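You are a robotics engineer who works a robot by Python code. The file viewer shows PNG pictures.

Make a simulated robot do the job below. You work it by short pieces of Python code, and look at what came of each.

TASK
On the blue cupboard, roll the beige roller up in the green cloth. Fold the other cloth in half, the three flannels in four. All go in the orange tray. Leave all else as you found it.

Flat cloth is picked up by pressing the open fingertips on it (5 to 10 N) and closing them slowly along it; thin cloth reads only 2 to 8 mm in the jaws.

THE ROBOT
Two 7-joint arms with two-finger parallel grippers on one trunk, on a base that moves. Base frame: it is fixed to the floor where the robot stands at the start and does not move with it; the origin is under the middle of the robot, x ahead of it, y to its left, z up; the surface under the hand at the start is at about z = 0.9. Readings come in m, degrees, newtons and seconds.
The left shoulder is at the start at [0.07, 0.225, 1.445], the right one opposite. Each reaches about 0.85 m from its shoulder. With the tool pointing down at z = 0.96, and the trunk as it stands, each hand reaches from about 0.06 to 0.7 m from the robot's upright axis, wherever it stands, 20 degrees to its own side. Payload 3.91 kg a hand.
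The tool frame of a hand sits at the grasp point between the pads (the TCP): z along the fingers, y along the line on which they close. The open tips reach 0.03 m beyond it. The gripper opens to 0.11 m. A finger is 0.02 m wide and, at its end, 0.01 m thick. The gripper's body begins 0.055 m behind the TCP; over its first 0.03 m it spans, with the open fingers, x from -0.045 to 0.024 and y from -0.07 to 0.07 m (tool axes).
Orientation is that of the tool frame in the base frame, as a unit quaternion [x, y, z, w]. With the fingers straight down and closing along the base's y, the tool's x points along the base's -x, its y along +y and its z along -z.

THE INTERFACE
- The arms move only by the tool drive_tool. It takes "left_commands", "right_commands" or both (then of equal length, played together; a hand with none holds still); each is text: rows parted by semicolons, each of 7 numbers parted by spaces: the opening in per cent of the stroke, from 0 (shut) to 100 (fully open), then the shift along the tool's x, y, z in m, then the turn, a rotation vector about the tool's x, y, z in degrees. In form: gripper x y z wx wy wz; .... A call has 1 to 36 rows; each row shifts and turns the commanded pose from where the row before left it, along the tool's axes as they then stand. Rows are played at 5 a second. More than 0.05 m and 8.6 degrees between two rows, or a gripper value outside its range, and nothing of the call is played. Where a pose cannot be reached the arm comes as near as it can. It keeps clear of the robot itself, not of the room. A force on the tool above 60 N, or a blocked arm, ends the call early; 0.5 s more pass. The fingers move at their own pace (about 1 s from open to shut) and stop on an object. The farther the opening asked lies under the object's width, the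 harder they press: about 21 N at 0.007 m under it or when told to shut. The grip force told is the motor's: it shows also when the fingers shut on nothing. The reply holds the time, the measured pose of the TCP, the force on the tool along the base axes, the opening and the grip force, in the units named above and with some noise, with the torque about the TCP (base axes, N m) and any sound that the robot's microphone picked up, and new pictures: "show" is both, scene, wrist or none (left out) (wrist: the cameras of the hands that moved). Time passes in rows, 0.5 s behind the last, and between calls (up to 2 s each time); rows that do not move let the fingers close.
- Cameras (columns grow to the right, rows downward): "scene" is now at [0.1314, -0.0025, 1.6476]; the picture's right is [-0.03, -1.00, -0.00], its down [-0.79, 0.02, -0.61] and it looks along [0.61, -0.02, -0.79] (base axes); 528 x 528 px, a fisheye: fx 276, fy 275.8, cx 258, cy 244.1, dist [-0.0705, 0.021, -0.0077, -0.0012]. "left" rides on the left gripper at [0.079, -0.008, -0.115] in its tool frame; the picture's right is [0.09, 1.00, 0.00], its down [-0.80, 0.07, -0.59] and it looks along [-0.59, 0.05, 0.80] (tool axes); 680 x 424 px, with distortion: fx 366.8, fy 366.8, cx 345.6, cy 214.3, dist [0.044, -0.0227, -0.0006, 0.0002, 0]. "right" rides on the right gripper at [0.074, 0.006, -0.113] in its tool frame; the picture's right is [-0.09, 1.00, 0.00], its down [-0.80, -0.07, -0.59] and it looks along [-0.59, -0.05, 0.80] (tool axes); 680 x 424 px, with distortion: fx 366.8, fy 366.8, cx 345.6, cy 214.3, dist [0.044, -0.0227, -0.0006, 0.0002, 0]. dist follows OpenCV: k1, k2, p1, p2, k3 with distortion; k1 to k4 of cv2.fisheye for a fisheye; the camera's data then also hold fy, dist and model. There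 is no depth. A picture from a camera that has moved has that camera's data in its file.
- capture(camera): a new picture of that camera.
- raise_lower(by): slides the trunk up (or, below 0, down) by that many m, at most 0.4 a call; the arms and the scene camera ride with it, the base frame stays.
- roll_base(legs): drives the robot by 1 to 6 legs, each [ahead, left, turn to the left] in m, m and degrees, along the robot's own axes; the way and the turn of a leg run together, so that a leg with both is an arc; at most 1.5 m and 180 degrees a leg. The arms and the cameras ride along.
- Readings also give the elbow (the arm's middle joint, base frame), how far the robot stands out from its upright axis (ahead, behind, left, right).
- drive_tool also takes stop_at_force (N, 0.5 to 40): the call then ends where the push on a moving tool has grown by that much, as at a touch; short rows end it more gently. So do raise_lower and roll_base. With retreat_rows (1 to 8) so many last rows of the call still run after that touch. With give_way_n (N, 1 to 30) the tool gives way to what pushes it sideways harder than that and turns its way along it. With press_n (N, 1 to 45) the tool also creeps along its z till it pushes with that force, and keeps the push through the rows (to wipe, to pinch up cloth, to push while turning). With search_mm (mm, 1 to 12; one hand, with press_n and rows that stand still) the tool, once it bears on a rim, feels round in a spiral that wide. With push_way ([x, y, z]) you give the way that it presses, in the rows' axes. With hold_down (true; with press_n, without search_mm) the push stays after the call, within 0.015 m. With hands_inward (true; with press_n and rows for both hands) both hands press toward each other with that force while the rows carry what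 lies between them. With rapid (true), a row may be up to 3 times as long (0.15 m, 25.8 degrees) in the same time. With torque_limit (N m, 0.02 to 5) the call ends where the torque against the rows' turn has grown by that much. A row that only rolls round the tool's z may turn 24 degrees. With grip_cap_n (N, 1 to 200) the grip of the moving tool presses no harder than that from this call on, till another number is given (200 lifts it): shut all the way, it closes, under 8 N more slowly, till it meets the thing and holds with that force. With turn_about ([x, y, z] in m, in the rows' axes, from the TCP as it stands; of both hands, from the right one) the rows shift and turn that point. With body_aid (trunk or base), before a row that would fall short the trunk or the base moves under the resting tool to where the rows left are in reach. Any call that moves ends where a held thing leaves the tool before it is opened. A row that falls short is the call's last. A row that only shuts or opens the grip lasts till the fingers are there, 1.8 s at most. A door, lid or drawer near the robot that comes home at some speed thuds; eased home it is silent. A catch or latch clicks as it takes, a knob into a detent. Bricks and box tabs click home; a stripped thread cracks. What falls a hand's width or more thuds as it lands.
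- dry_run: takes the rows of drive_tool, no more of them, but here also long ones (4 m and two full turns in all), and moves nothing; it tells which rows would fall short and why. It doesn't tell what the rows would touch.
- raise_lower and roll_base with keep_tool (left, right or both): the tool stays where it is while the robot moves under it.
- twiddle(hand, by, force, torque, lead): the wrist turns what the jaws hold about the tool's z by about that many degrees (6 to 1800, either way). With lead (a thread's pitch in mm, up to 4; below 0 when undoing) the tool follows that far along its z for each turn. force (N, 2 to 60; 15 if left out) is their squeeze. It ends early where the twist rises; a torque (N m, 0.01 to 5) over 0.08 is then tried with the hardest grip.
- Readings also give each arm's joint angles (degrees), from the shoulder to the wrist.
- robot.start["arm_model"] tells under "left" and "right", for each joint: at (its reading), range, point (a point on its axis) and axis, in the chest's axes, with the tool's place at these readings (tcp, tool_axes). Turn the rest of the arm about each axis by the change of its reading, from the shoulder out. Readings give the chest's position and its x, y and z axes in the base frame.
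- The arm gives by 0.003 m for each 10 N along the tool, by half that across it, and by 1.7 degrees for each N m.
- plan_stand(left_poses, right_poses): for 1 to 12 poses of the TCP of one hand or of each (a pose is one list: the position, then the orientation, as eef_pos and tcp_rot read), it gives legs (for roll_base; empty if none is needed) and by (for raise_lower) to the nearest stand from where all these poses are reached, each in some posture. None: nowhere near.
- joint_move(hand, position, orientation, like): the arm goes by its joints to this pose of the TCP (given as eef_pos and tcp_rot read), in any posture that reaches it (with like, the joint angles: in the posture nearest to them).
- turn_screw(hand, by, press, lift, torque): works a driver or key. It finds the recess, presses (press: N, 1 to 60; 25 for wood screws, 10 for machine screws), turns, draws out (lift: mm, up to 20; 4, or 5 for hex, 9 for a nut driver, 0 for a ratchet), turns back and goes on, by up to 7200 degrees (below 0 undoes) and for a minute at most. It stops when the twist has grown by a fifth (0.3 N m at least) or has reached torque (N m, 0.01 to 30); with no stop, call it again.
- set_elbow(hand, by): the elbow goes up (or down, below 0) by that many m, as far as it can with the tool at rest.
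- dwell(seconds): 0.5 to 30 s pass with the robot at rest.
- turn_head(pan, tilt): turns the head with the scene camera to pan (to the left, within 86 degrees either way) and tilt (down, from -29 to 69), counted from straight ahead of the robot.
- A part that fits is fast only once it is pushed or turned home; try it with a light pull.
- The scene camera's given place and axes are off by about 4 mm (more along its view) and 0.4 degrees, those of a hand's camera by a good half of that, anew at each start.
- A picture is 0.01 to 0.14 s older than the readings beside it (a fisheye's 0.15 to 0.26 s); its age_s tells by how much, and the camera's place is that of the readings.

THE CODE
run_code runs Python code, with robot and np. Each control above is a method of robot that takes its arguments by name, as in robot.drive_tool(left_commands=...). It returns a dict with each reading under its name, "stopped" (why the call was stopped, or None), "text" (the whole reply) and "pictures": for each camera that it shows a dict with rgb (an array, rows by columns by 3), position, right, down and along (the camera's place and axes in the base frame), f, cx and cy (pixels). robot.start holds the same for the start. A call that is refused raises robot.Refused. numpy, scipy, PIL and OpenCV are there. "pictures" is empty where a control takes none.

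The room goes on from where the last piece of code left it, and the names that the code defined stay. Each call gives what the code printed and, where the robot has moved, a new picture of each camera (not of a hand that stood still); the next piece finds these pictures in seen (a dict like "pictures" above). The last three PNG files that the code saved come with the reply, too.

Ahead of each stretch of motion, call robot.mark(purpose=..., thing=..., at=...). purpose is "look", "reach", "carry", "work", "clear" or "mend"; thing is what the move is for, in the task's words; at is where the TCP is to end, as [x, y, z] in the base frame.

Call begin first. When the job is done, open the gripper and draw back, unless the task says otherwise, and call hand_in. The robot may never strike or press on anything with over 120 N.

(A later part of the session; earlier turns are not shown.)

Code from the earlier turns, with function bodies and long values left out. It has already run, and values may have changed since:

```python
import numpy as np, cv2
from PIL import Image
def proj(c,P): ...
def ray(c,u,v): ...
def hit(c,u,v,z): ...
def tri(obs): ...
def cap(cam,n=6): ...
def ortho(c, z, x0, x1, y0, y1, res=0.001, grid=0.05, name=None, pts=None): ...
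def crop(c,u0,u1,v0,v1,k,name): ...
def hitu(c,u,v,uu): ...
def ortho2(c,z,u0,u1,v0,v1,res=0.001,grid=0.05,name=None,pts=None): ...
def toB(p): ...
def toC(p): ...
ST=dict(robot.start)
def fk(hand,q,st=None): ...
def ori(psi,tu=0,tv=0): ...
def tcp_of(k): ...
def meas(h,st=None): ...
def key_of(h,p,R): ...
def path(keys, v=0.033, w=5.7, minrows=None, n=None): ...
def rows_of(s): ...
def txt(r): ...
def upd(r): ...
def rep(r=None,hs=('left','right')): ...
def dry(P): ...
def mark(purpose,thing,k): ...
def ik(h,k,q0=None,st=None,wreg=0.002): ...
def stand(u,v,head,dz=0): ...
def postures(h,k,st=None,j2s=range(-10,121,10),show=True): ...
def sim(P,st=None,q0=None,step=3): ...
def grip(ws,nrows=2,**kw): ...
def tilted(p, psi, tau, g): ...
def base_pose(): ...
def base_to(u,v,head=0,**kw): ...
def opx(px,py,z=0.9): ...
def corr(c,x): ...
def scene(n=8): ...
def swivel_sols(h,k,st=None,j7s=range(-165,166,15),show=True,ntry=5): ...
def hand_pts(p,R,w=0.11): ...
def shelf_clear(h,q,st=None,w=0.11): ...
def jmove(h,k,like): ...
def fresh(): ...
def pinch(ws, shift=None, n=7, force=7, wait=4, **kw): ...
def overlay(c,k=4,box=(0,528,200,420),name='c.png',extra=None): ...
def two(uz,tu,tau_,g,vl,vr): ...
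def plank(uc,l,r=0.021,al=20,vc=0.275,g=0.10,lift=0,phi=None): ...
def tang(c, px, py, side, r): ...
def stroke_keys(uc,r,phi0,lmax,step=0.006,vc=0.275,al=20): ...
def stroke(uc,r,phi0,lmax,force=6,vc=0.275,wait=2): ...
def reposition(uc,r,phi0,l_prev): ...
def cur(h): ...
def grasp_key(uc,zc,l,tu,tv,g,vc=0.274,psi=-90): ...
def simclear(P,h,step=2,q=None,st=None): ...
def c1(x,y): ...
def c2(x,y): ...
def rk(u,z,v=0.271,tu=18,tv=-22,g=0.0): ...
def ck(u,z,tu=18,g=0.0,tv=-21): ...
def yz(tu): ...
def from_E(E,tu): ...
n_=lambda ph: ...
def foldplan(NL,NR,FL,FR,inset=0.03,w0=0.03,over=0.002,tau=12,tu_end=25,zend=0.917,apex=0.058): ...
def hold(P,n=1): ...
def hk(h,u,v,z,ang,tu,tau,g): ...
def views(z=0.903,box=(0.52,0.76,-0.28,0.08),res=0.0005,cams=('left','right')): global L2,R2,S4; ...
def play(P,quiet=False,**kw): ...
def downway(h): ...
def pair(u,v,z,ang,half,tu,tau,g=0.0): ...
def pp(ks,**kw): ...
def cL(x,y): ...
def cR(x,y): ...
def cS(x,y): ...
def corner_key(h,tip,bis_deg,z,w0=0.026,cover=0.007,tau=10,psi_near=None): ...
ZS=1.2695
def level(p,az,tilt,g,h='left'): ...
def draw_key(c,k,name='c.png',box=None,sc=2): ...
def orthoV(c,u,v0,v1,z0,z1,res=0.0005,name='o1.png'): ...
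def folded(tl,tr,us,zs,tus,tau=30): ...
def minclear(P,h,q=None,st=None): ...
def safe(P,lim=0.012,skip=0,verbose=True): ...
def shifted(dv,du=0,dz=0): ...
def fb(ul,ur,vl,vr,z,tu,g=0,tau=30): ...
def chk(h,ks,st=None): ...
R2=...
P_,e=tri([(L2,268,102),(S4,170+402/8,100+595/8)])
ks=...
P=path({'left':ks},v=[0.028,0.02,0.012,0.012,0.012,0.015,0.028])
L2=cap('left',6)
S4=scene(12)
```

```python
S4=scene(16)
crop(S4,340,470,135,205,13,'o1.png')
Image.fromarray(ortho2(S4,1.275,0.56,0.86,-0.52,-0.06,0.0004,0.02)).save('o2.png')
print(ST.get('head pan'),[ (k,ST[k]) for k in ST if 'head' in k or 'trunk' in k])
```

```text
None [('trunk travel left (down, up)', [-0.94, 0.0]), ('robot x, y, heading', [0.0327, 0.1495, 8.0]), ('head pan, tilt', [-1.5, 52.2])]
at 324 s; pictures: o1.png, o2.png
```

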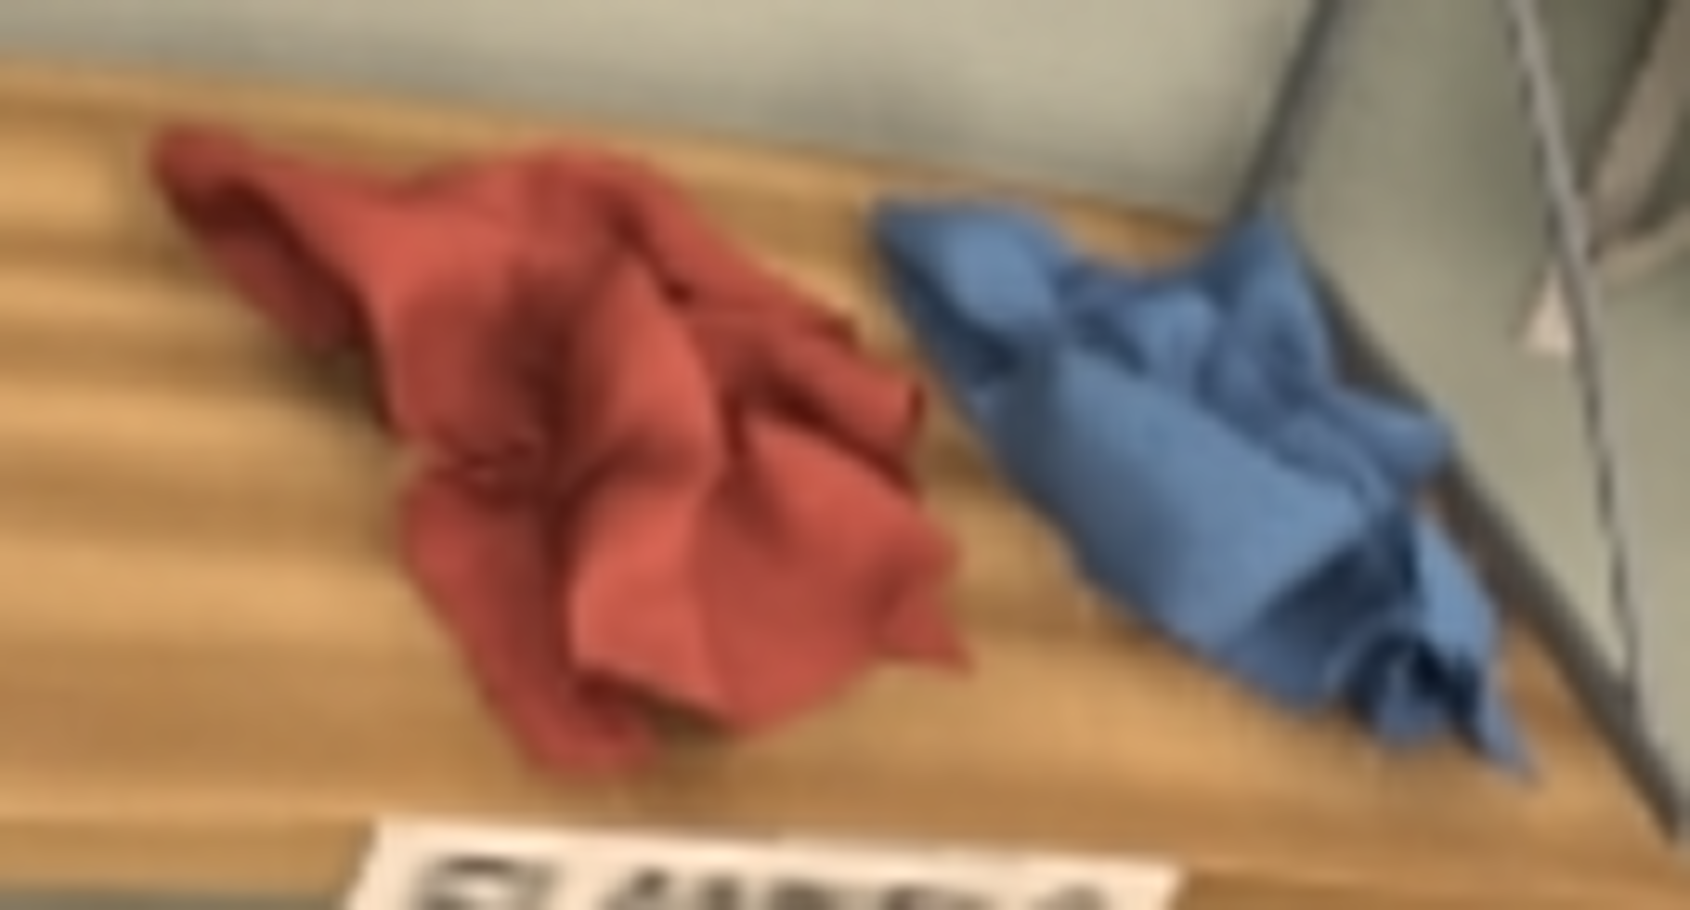

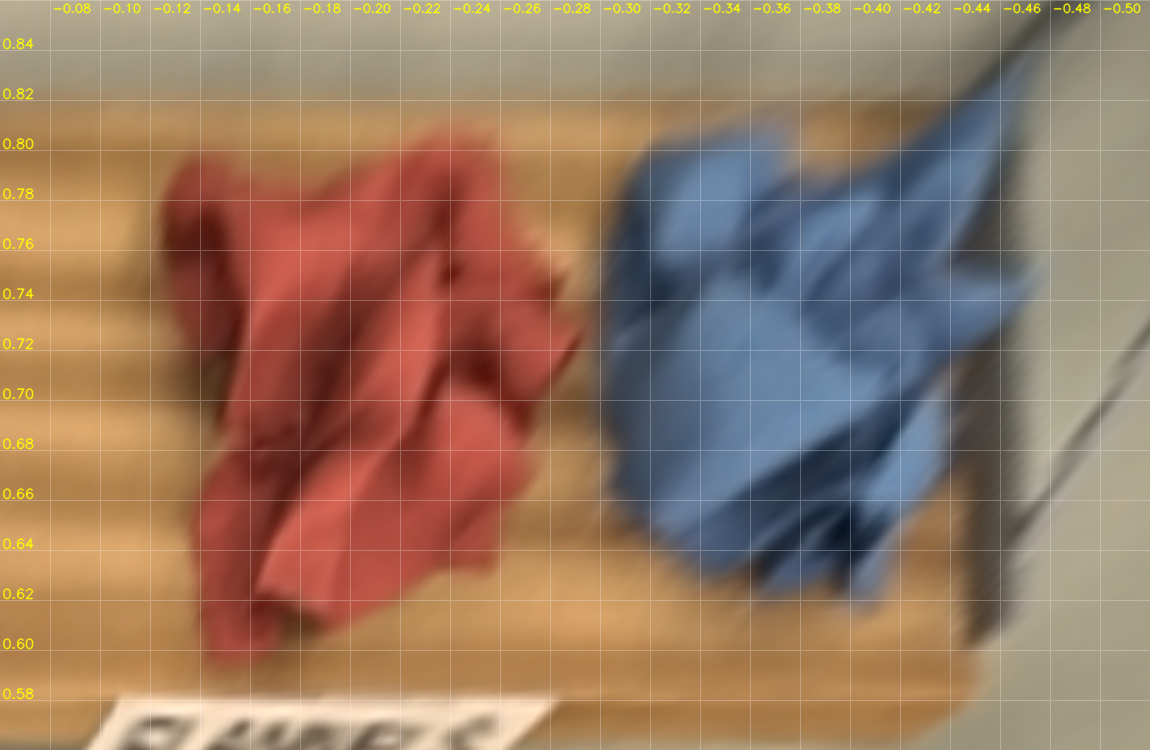

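```python
kl=[0.625,-0.06,1.375,-105,10,-14,0.026]; kr=[0.615,-0.295,1.365,112,10,10,0.026]
mark('reach','red flannel',kr)
base_to(0.053,-0.04,0)
cl,cr=cur('left'),cur('right')
ks=[([0.612,0.01,1.375,-140,13,-3,0.008],[0.465,-0.36,1.22,98,14,14,0.028]),
    ([0.612,-0.02,1.377,-125,12,-8,0.016],[0.50,-0.33,1.33,104,13,12,0.026]),(kl,kr)]
P=pp(ks,v=0.036)
if safe(P): play(P)
views(1.275,(0.56,0.86,-0.36,-0.06),0.0004,('left','right'))
Image.fromarray(cv2.resize(L2['rgb'],None,fx=2,fy=2,interpolation=cv2.INTER_CUBIC)).save('o2.png')
Image.fromarray(cv2.resize(R2['rgb'],None,fx=2,fy=2,interpolation=cv2.INTER_CUBIC)).save('o3.png')
```

```text
base [ 0.052 -0.036  0.   ] [0.61, 0.26, 0.34, 0.6]
left tip [   0.6157    0.0231    1.3702 -150.2002   13.7414    0.3311] w 0.0 gf 16.7 F [-2.   1.2 -0.4] q [139.0, 12.0, -122.8, 84.5, -69.3, 36.2, 8.8] elb [0.326 0.233 1.662]
right tip [ 0.4585 -0.3882  1.0987 94.4252 14.3294 16.043 ] w 0.0299 gf 0.2 F [ 3.  -1.9 -5.1] q [78.3, 93.8, -93.0, 118.8, -57.0, 2.3, 19.1] elb [ 0.123 -0.564  1.444]
t 325.8 stopped: None
  > stops so far: 2, the hardest at 84 N
left min clearance 0.104 at 0/23 ikerr 0.00 qend [ 127.   10. -110.   72.  -70.   36.   53.]
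right min clearance 0.080 at 5/23 ikerr 0.01 qend [ 136.   42. -123.   84.  -79.   34.   18.]
11 rows: every row is in reach
left tip [   0.6271   -0.0565    1.3741 -105.014     9.9257  -14.1121] w 0.026 gf 0.0 F [-2.1  0.4  0.4] q [127.3, 11.2, -108.5, 73.8, -70.8, 35.2, 53.4] elb [0.363 0.227 1.621]
right tip [  0.6156  -0.2916   1.3655 111.9945   9.8951   9.9057] w 0.0269 gf 0.1 F [ 0.9 -0.9 -7.3] q [139.6, 41.4, -127.2, 86.6, -75.8, 36.4, 20.2] elb [ 0.285 -0.45   1.617]
t 330.1 stopped: None
  > left joints allow a turn about the tool's z of: [260.0, -120.0]
  > right joints allow a turn about the tool's z of: [150.0, -200.0]
  > stops so far: 2, the hardest at 84 N
at 330 s; pictures: scene, right, left, o1.png, o2.png, o3.png
```

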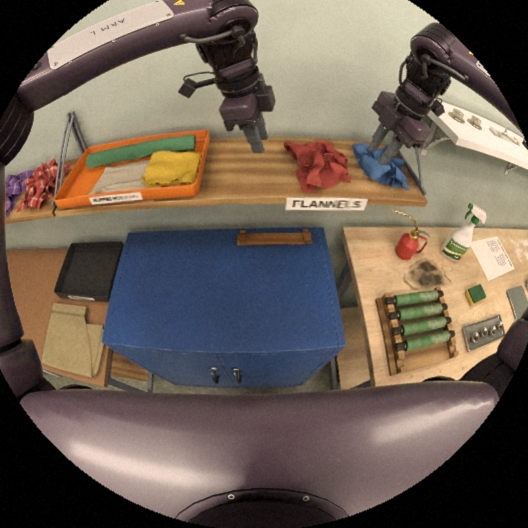

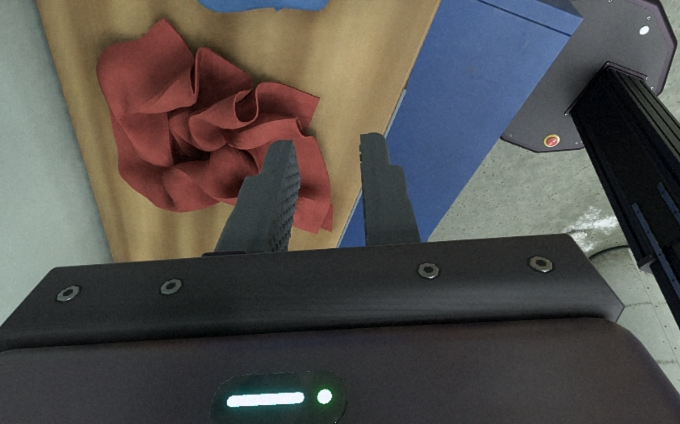

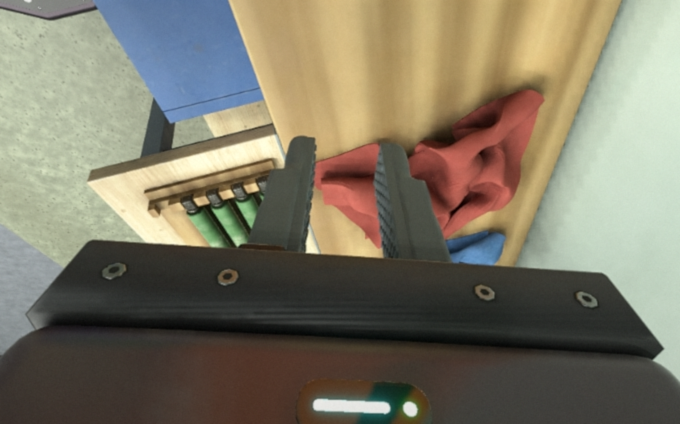

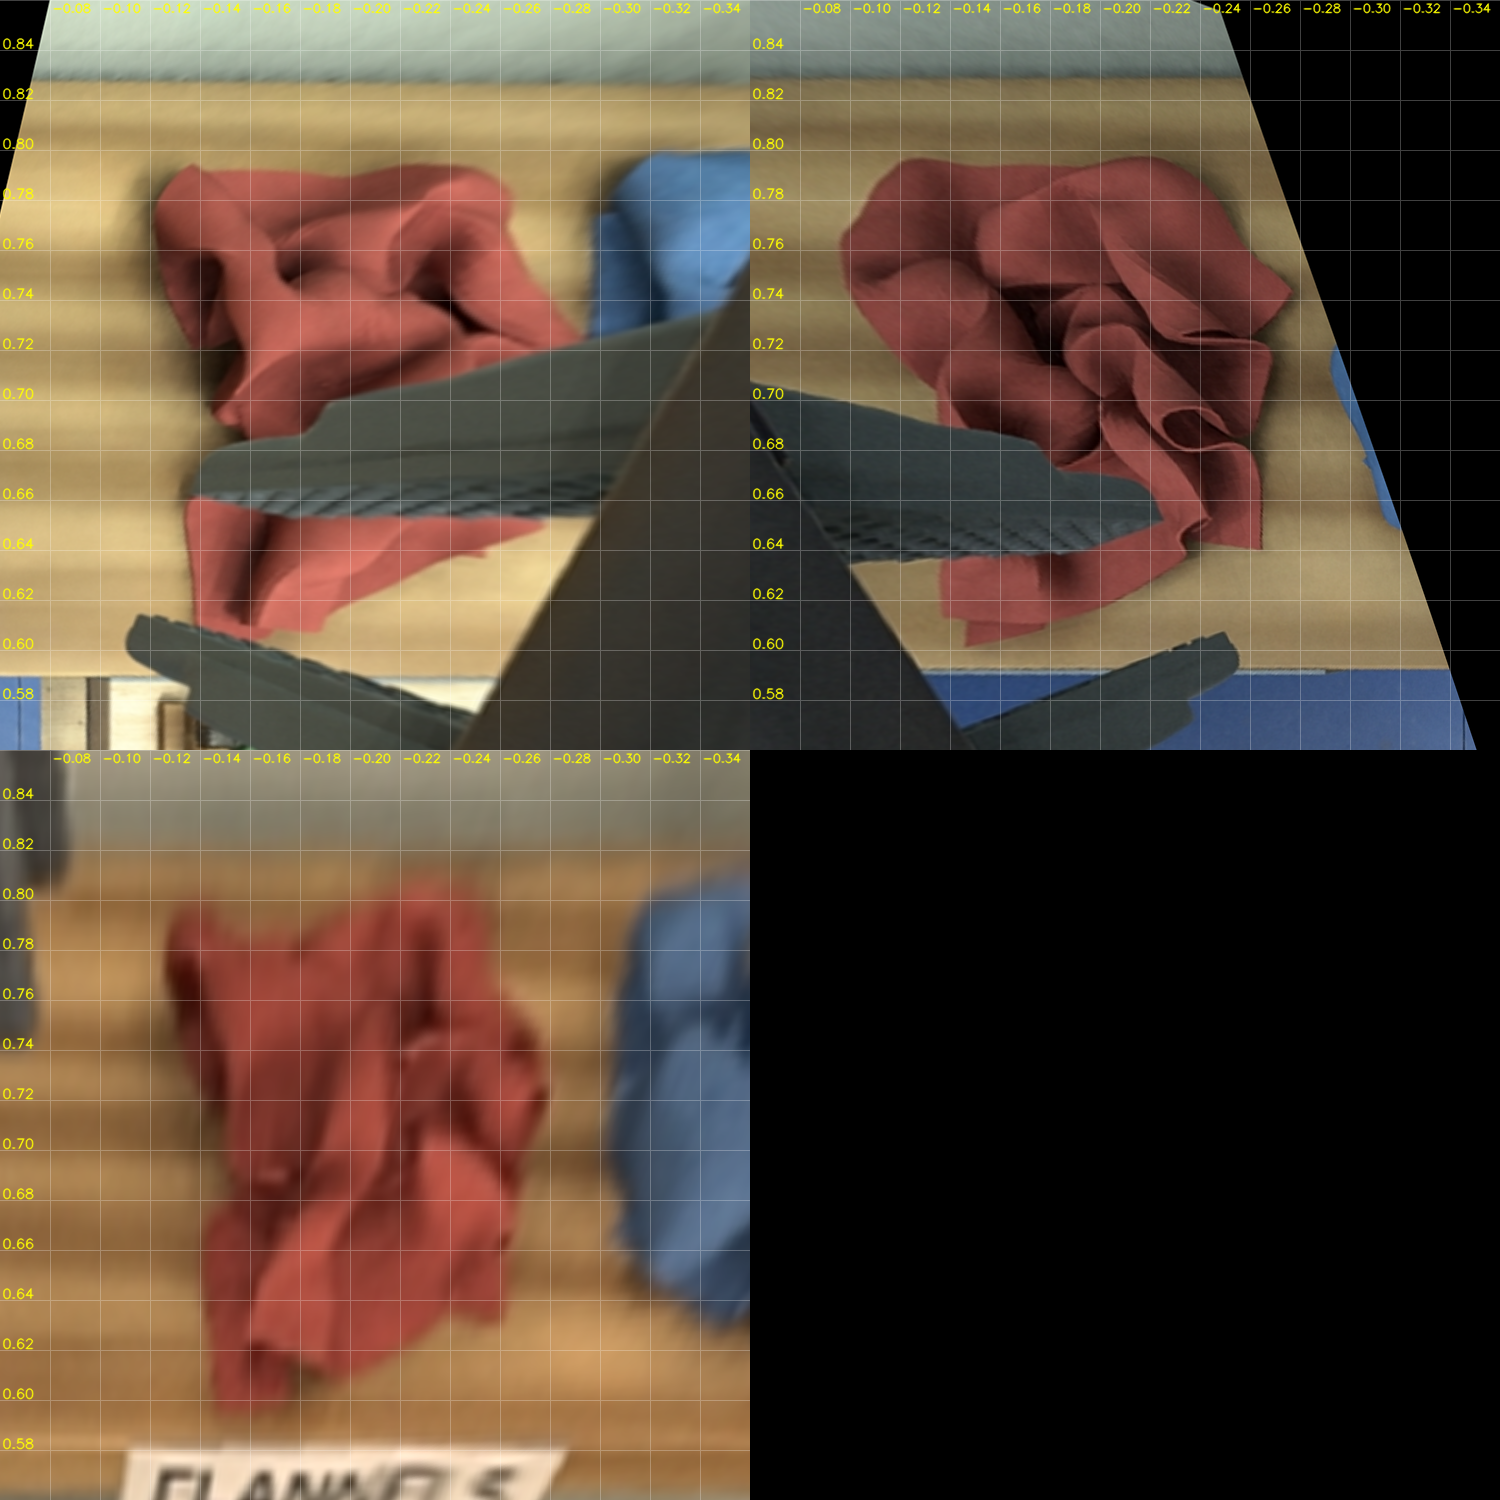

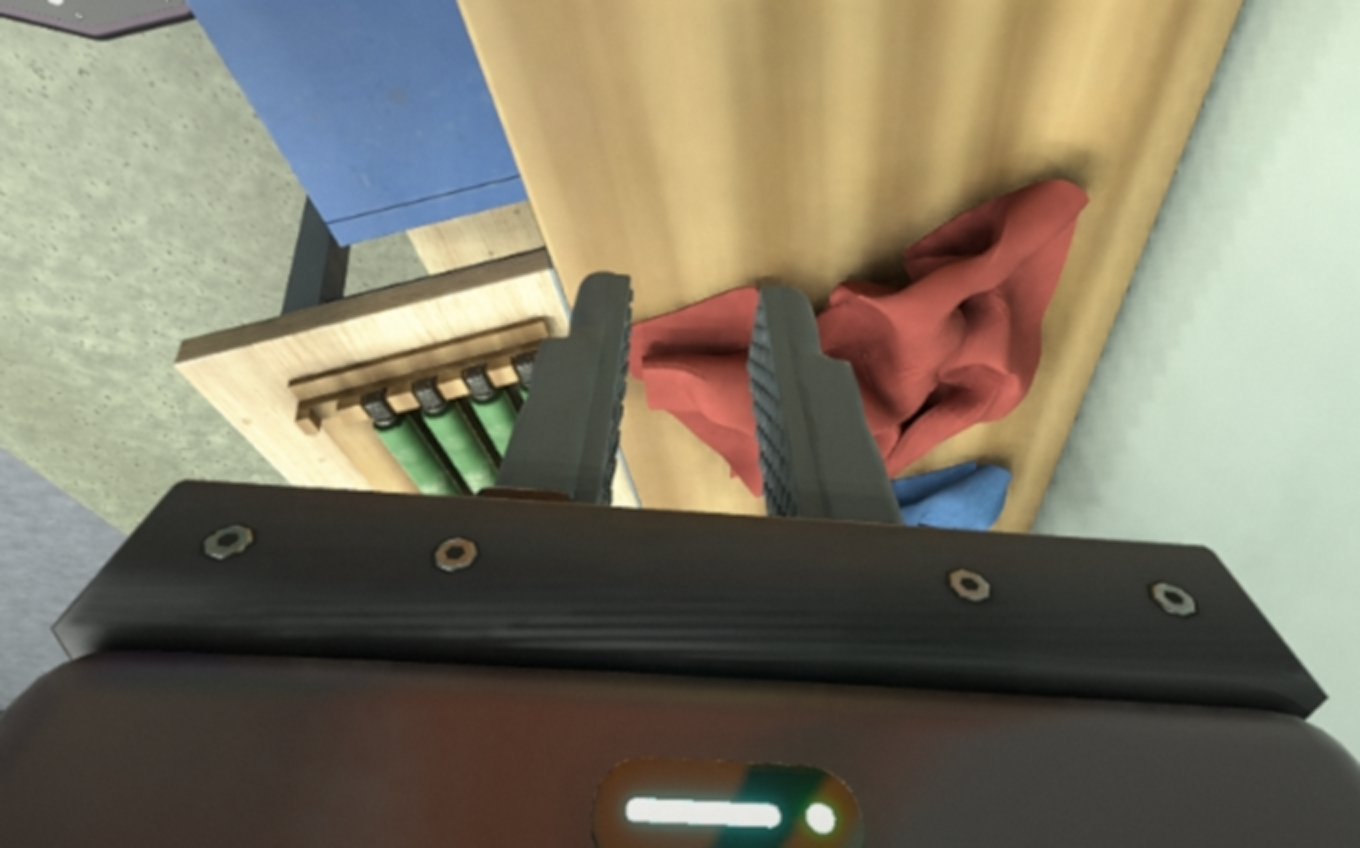

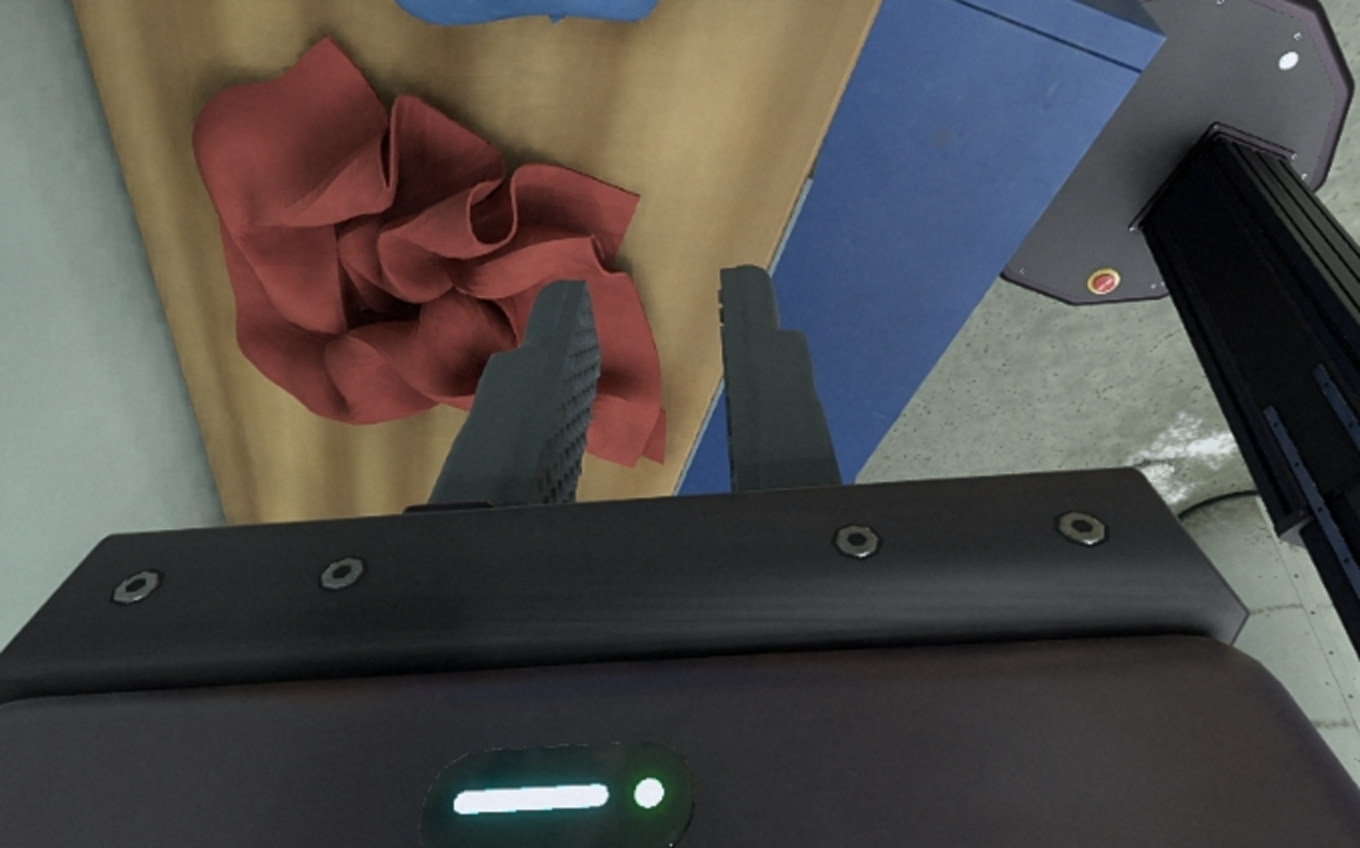

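```python
R2=cap('right',10); L2=cap('left',8); S4=scene(12)
def bright(c,g=0.7,s=1.15):
    c=dict(c); c['rgb']=np.clip((c['rgb']/255.)**g*255*s,0,255).astype(np.uint8); return c
crop(bright(R2),220,360,60,250,6,'o1.png'); crop(L2,300,420,125,255,8,'o2.png'); crop(S4,280,365,135,205,14,'o3.png');
```

```text
at 330 s; pictures: o1.png, o2.png, o3.png
```

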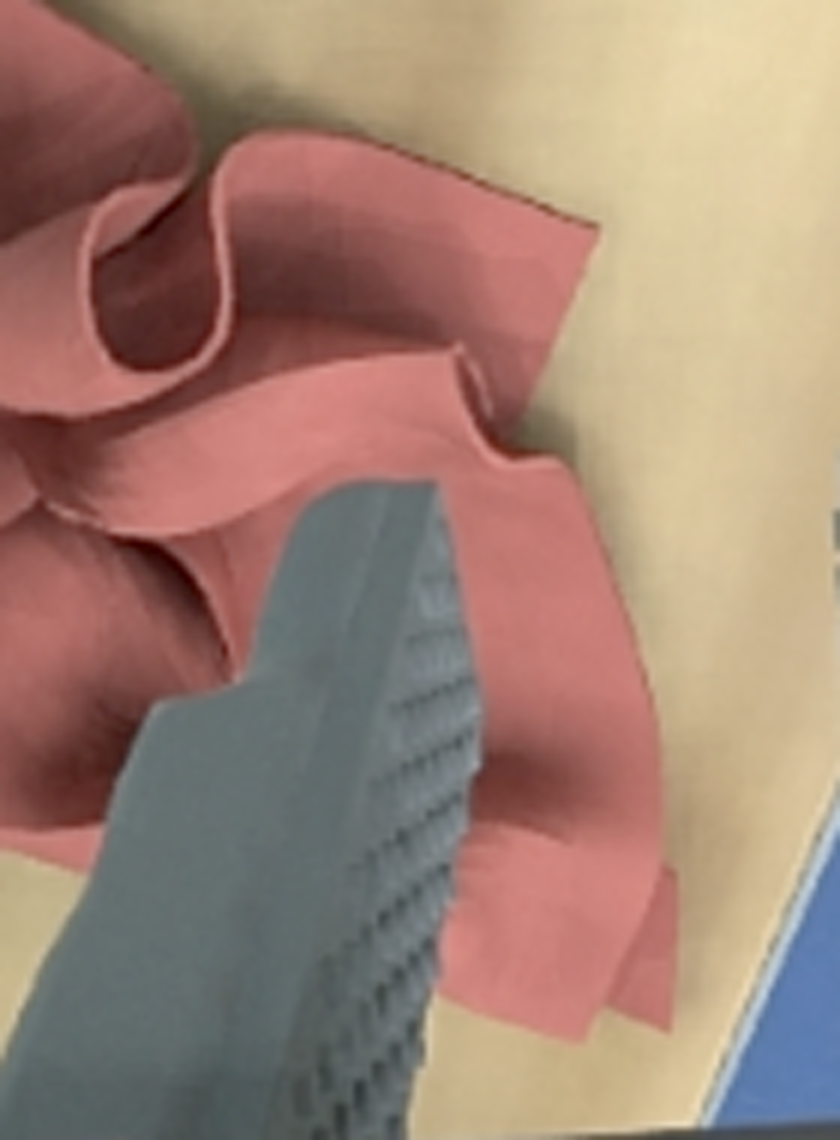

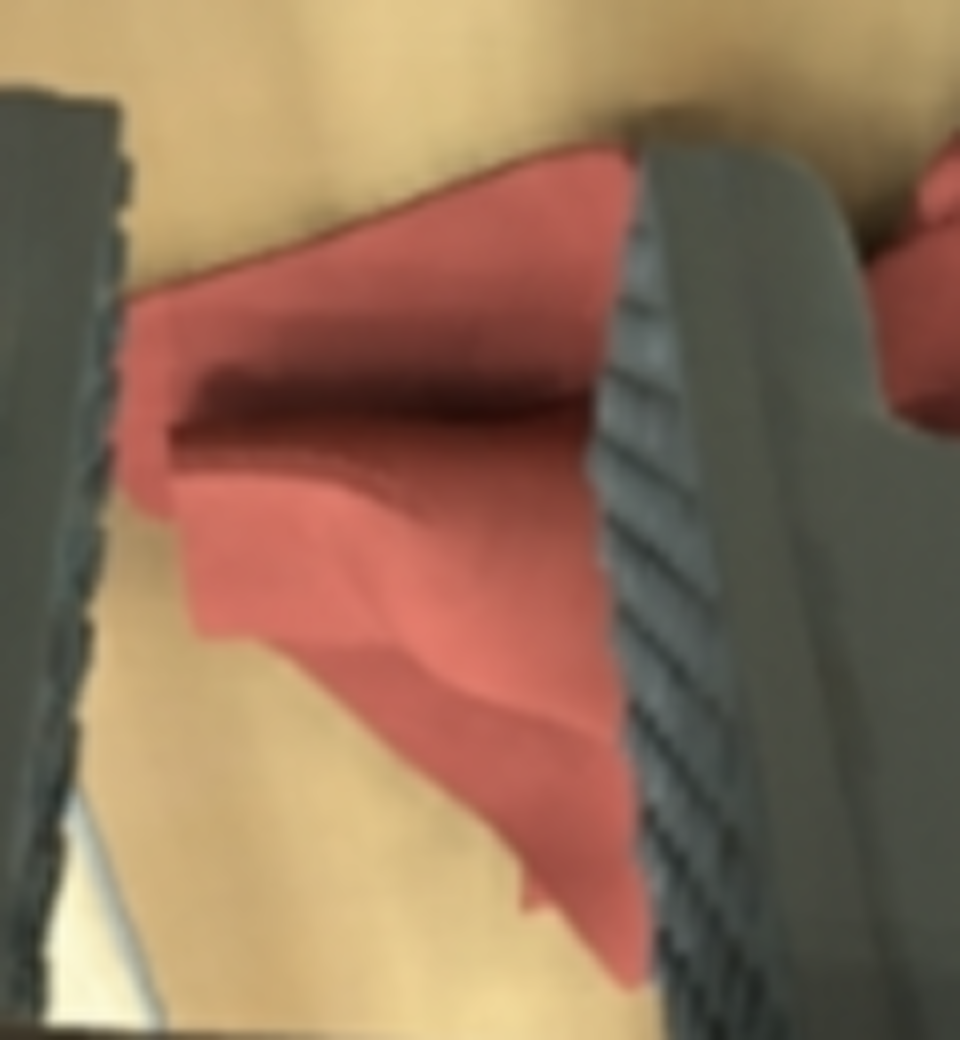

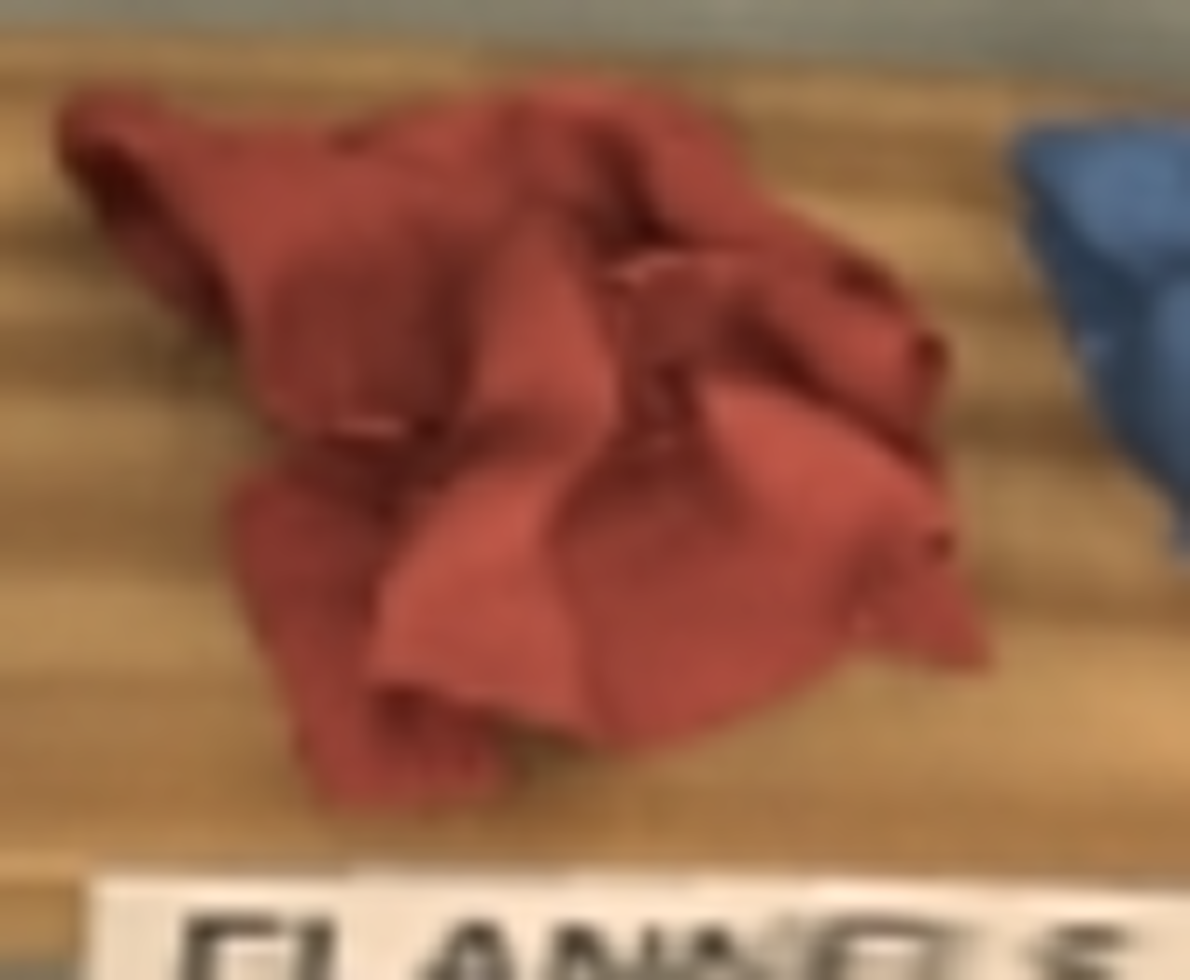

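```python
kA=tilted([0.6245,-0.1565,ZS+0.010],-95,24,0.028)
k1=list(kA); k1[1]+=0.02; k1[2]+=0.035
P=path({'left':[k1,kA]},v=[0.03,0.015])
if safe(P,lim=0.005):
    mark('reach','red flannel',kA); play(P)
    views(1.271,(0.57,0.73,-0.29,-0.10),0.0003,('left','right'))
    crop(L2,220,480,40,260,4,'o2.png')
```

```text
left min clearance 0.012 at 12/13 ikerr 0.00 qend [ 110.   -1. -107.   56.  -64.   40.   63.]
6 rows: every row is in reach
left tip [  0.6226  -0.1574   1.2805 -94.9855  -2.0758 -23.6569] w 0.0281 gf 0.0 F [ 0.1 -0.7  0.9] q [110.2, -0.3, -104.7, 57.9, -65.1, 37.8, 63.3] elb [0.405 0.166 1.544]
t 332.6 stopped: None
  > left joints allow a turn about the tool's z of: [280.0, -120.0]
  > stops so far: 2, the hardest at 84 N
at 333 s; pictures: scene, left, o1.png, o2.png
```

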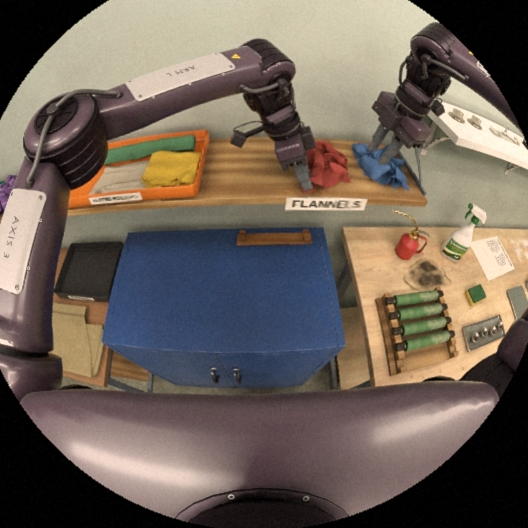

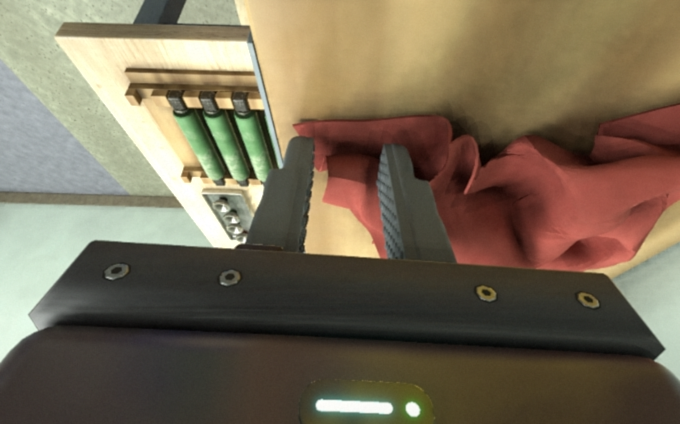

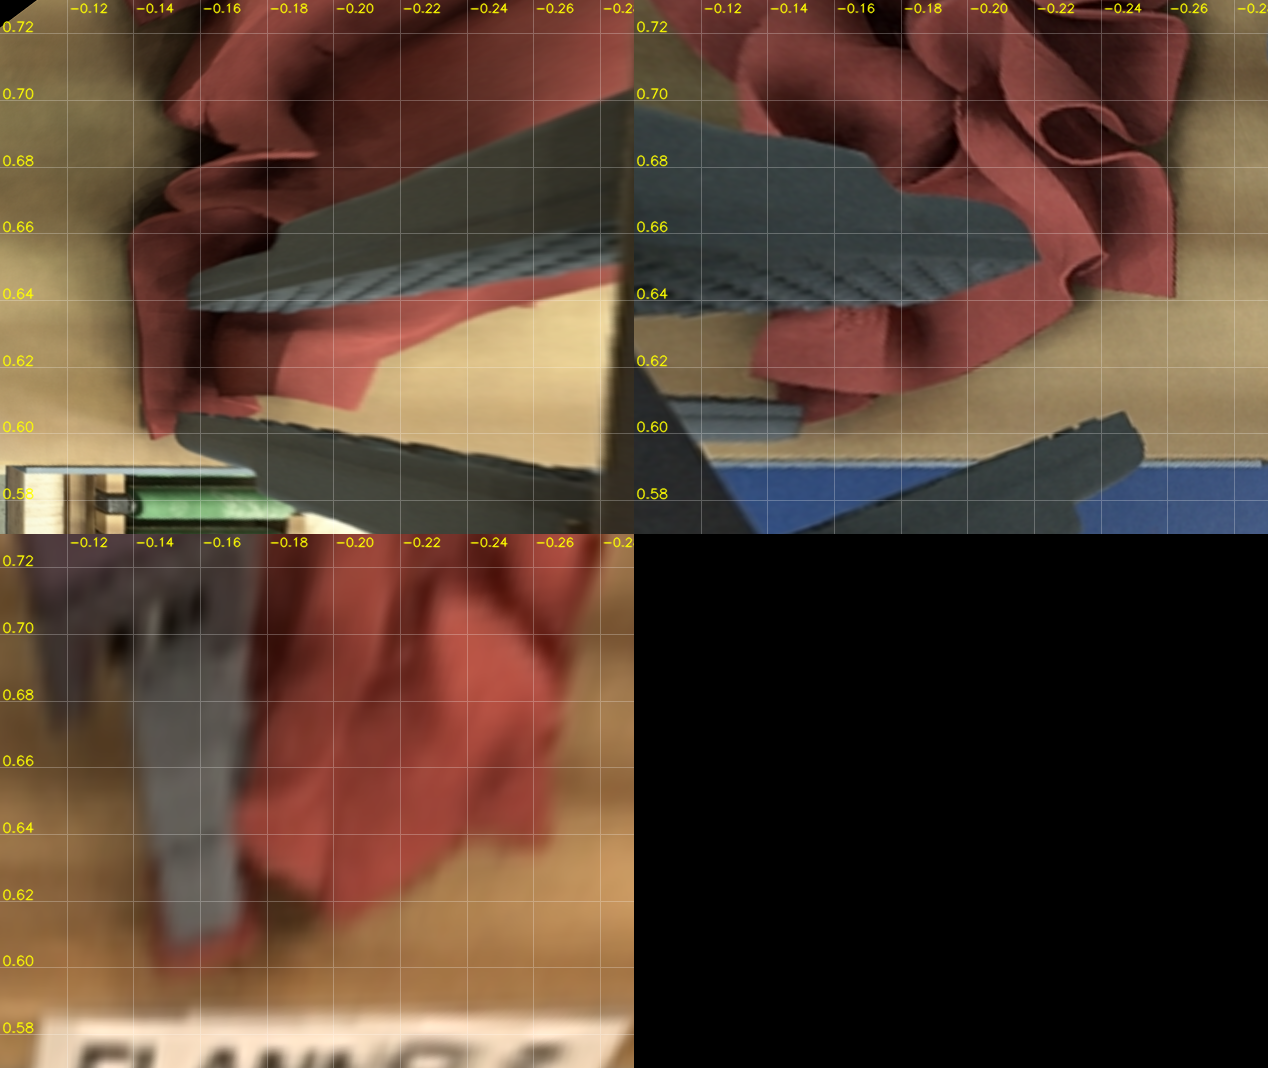

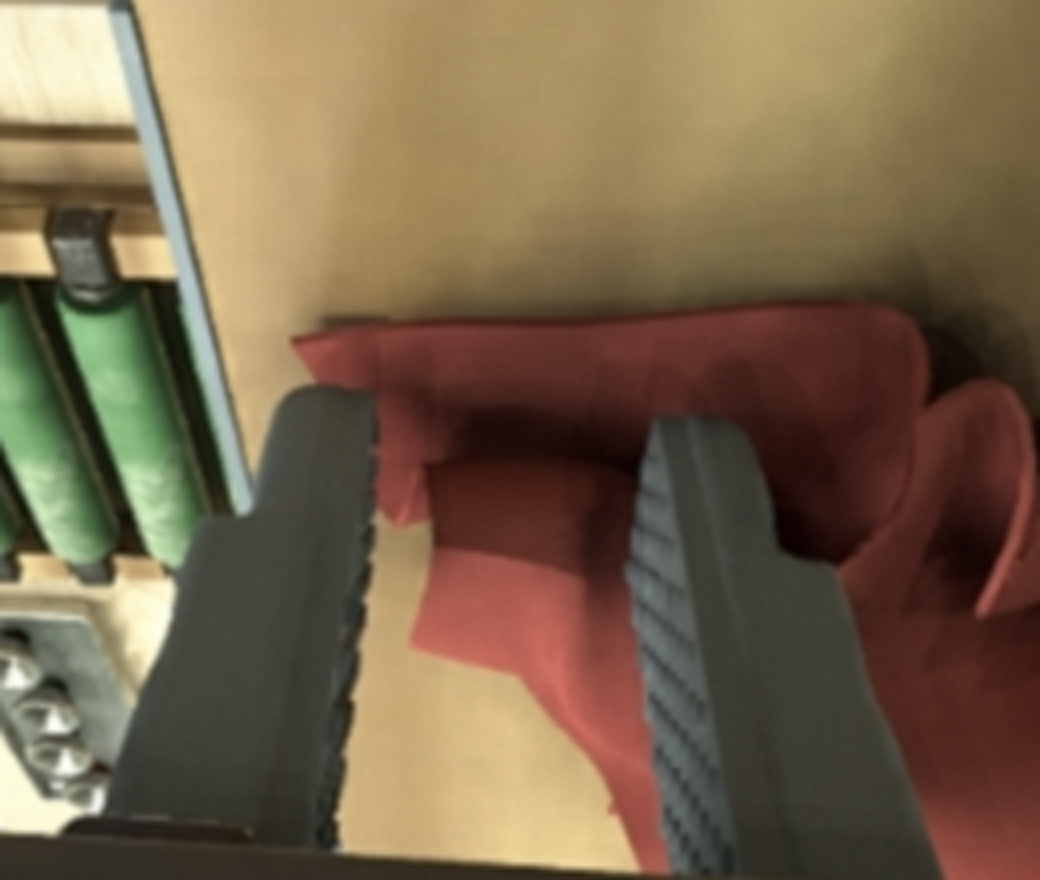

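```python
def slide_pinch(h,slide,ns=4,n=5,wait=2,force=7,shift=(0,0)):
    k=cur(h); s=[k.copy() for _ in range(wait+1)]
    for i in range(1,ns+1):
        kk=k.copy(); kk[:2]+=np.array(slide)*i/ns; s.append(kk)
    k=s[-1]
    for i in range(1,n+1):
        kk=k.copy(); kk[:2]+=(np.array(shift)+np.array([0,0.001]))*i/n; kk[6]=k[6]*(1-i/n); s.append(kk)
    s+=[s[-1]]*2
    return play({h:np.array(s)},press_n=force,push_way=downway(h))
k=cur('left'); k[0]+=0.005; k[2]-=0.003
mark('work','red flannel',k)
play(path({'left':[k]}),quiet=True)
r=slide_pinch('left',(0.0,0.028))
views(1.271,(0.57,0.73,-0.29,-0.08),0.0003,('left','right'))
crop(L2,220,480,40,260,4,'o2.png');
```

```text
left tip [  0.6277  -0.1289   1.2754 -95.2319  -1.8402 -24.022 ] w 0.0094 gf 19.6 F [ 2.  -0.4  6.7] q [109.5, 4.5, -104.4, 61.5, -65.1, 36.5, 61.3] elb [0.407 0.192 1.542]
t 336.8 stopped: None
  > left joints allow a turn about the tool's z of: [280.0, -120.0]
  > stops so far: 2, the hardest at 84 N
at 337 s; pictures: scene, left, o1.png, o2.png
```

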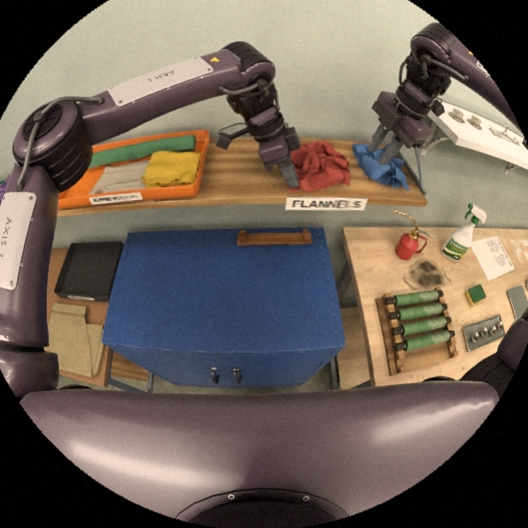

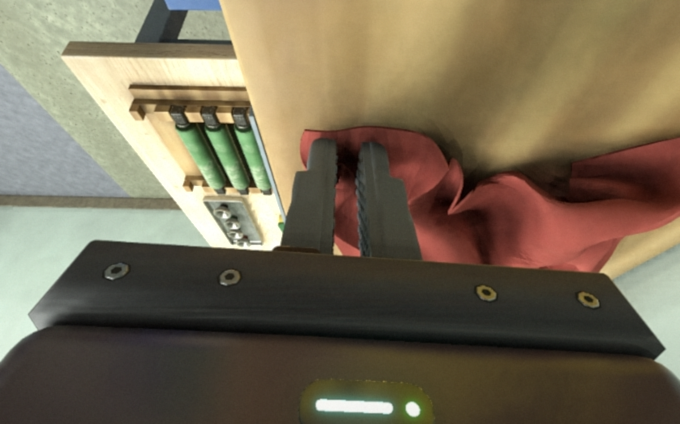

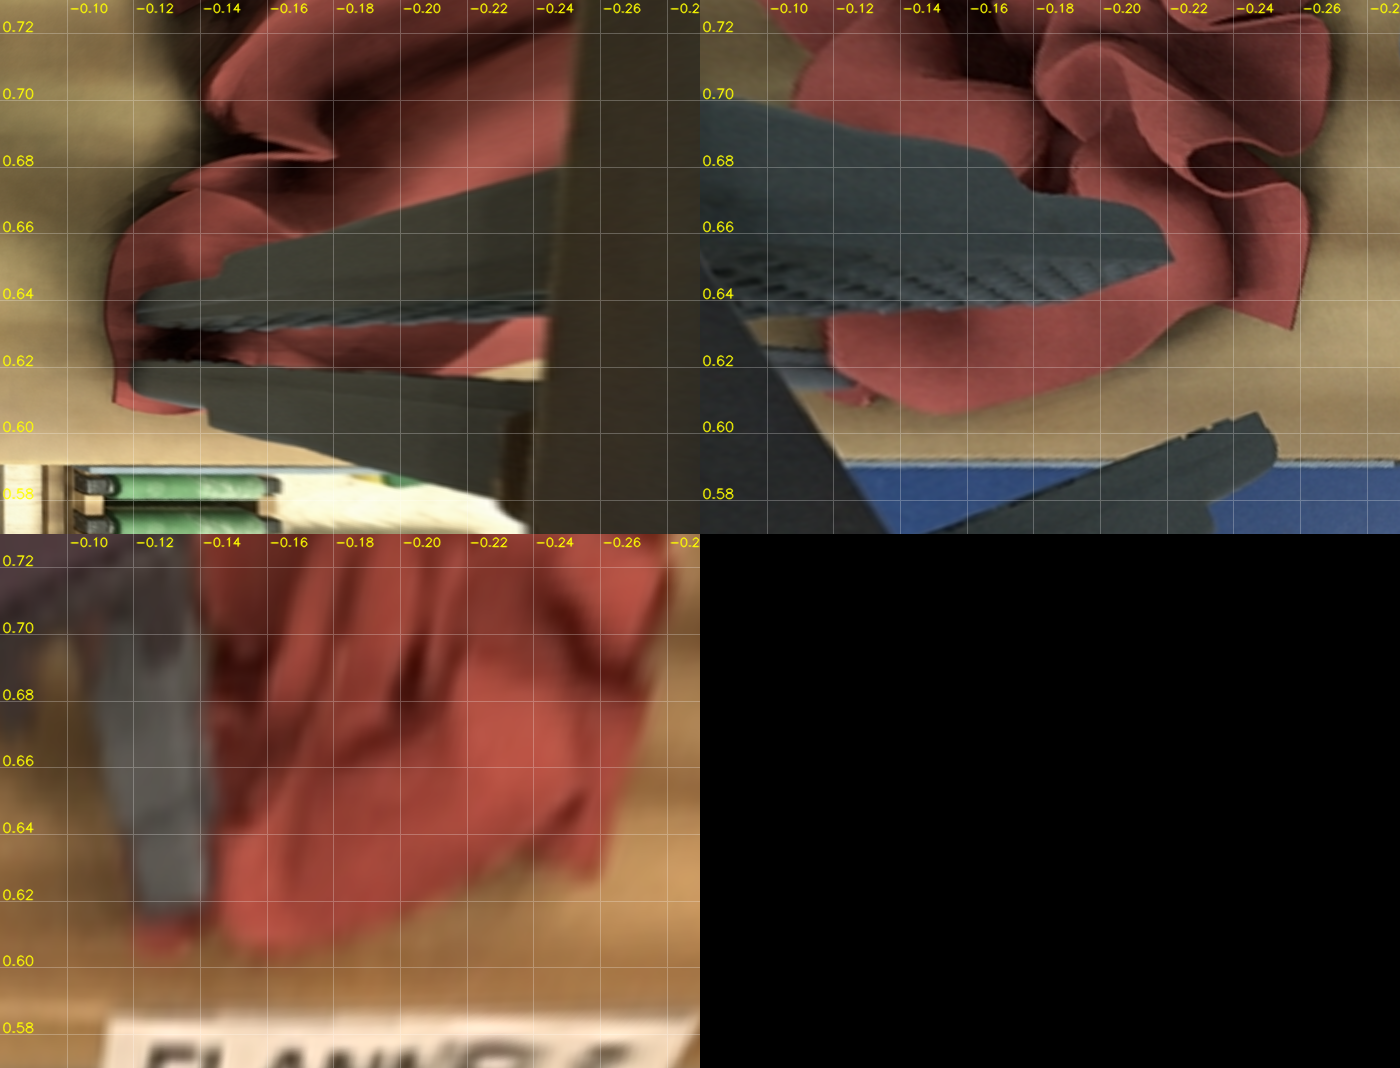

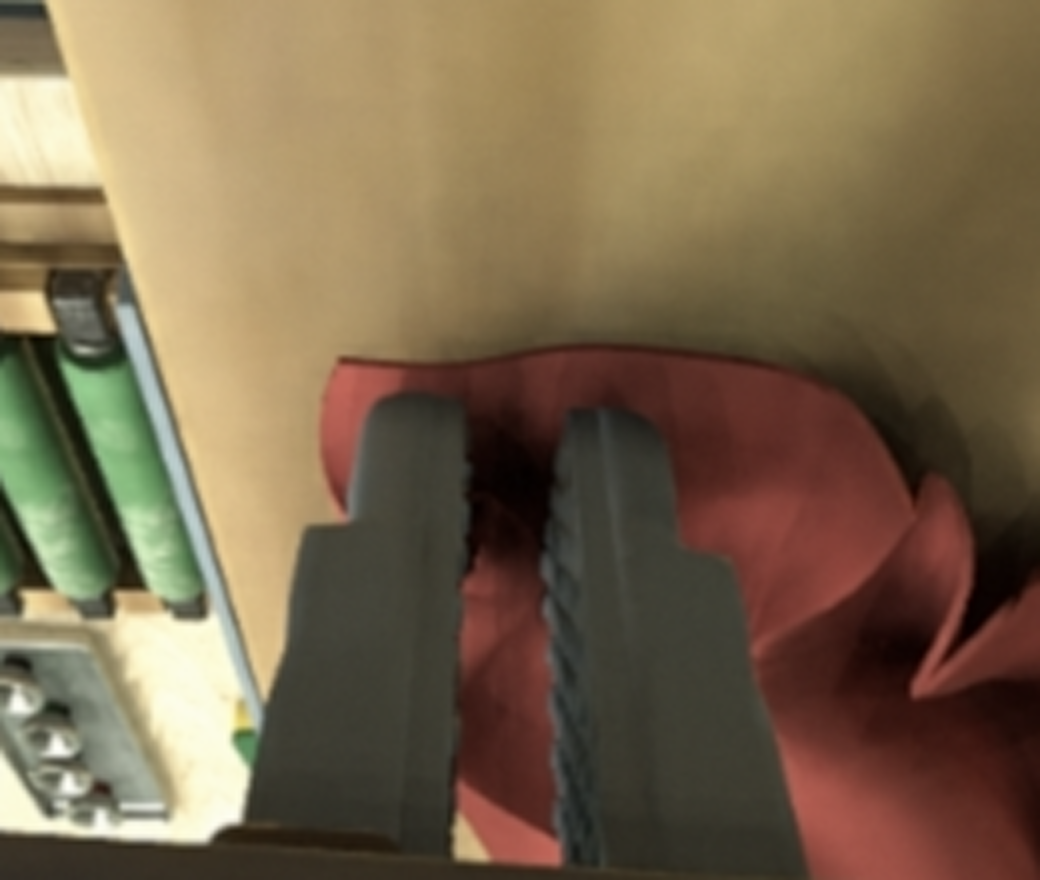

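```python
k=cur('left'); s=[k.copy()]
for i in range(1,5):
    kk=k.copy(); kk[:2]+=np.array([0.012,0.06])*i/4; s.append(kk)
mark('work','red flannel',s[-1])
r=play({'left':np.array(s)},press_n=4,push_way=downway('left'))
views(1.271,(0.57,0.75,-0.29,-0.04),0.0003,('left','right'))
crop(L2,220,480,40,260,4,'o2.png');
```

```text
left tip [  0.6393  -0.0677   1.2754 -95.1471  -1.8236 -24.0398] w 0.0022 gf 4.6 F [-0.7 -2.4  4.5] q [110.0, 12.6, -105.5, 65.3, -66.6, 37.3, 56.2] elb [0.403 0.233 1.543]
t 338.1 stopped: None
  > left joints allow a turn about the tool's z of: [270.0, -120.0]
  > stops so far: 2, the hardest at 84 N
at 338 s; pictures: scene, left, o1.png, o2.png
```

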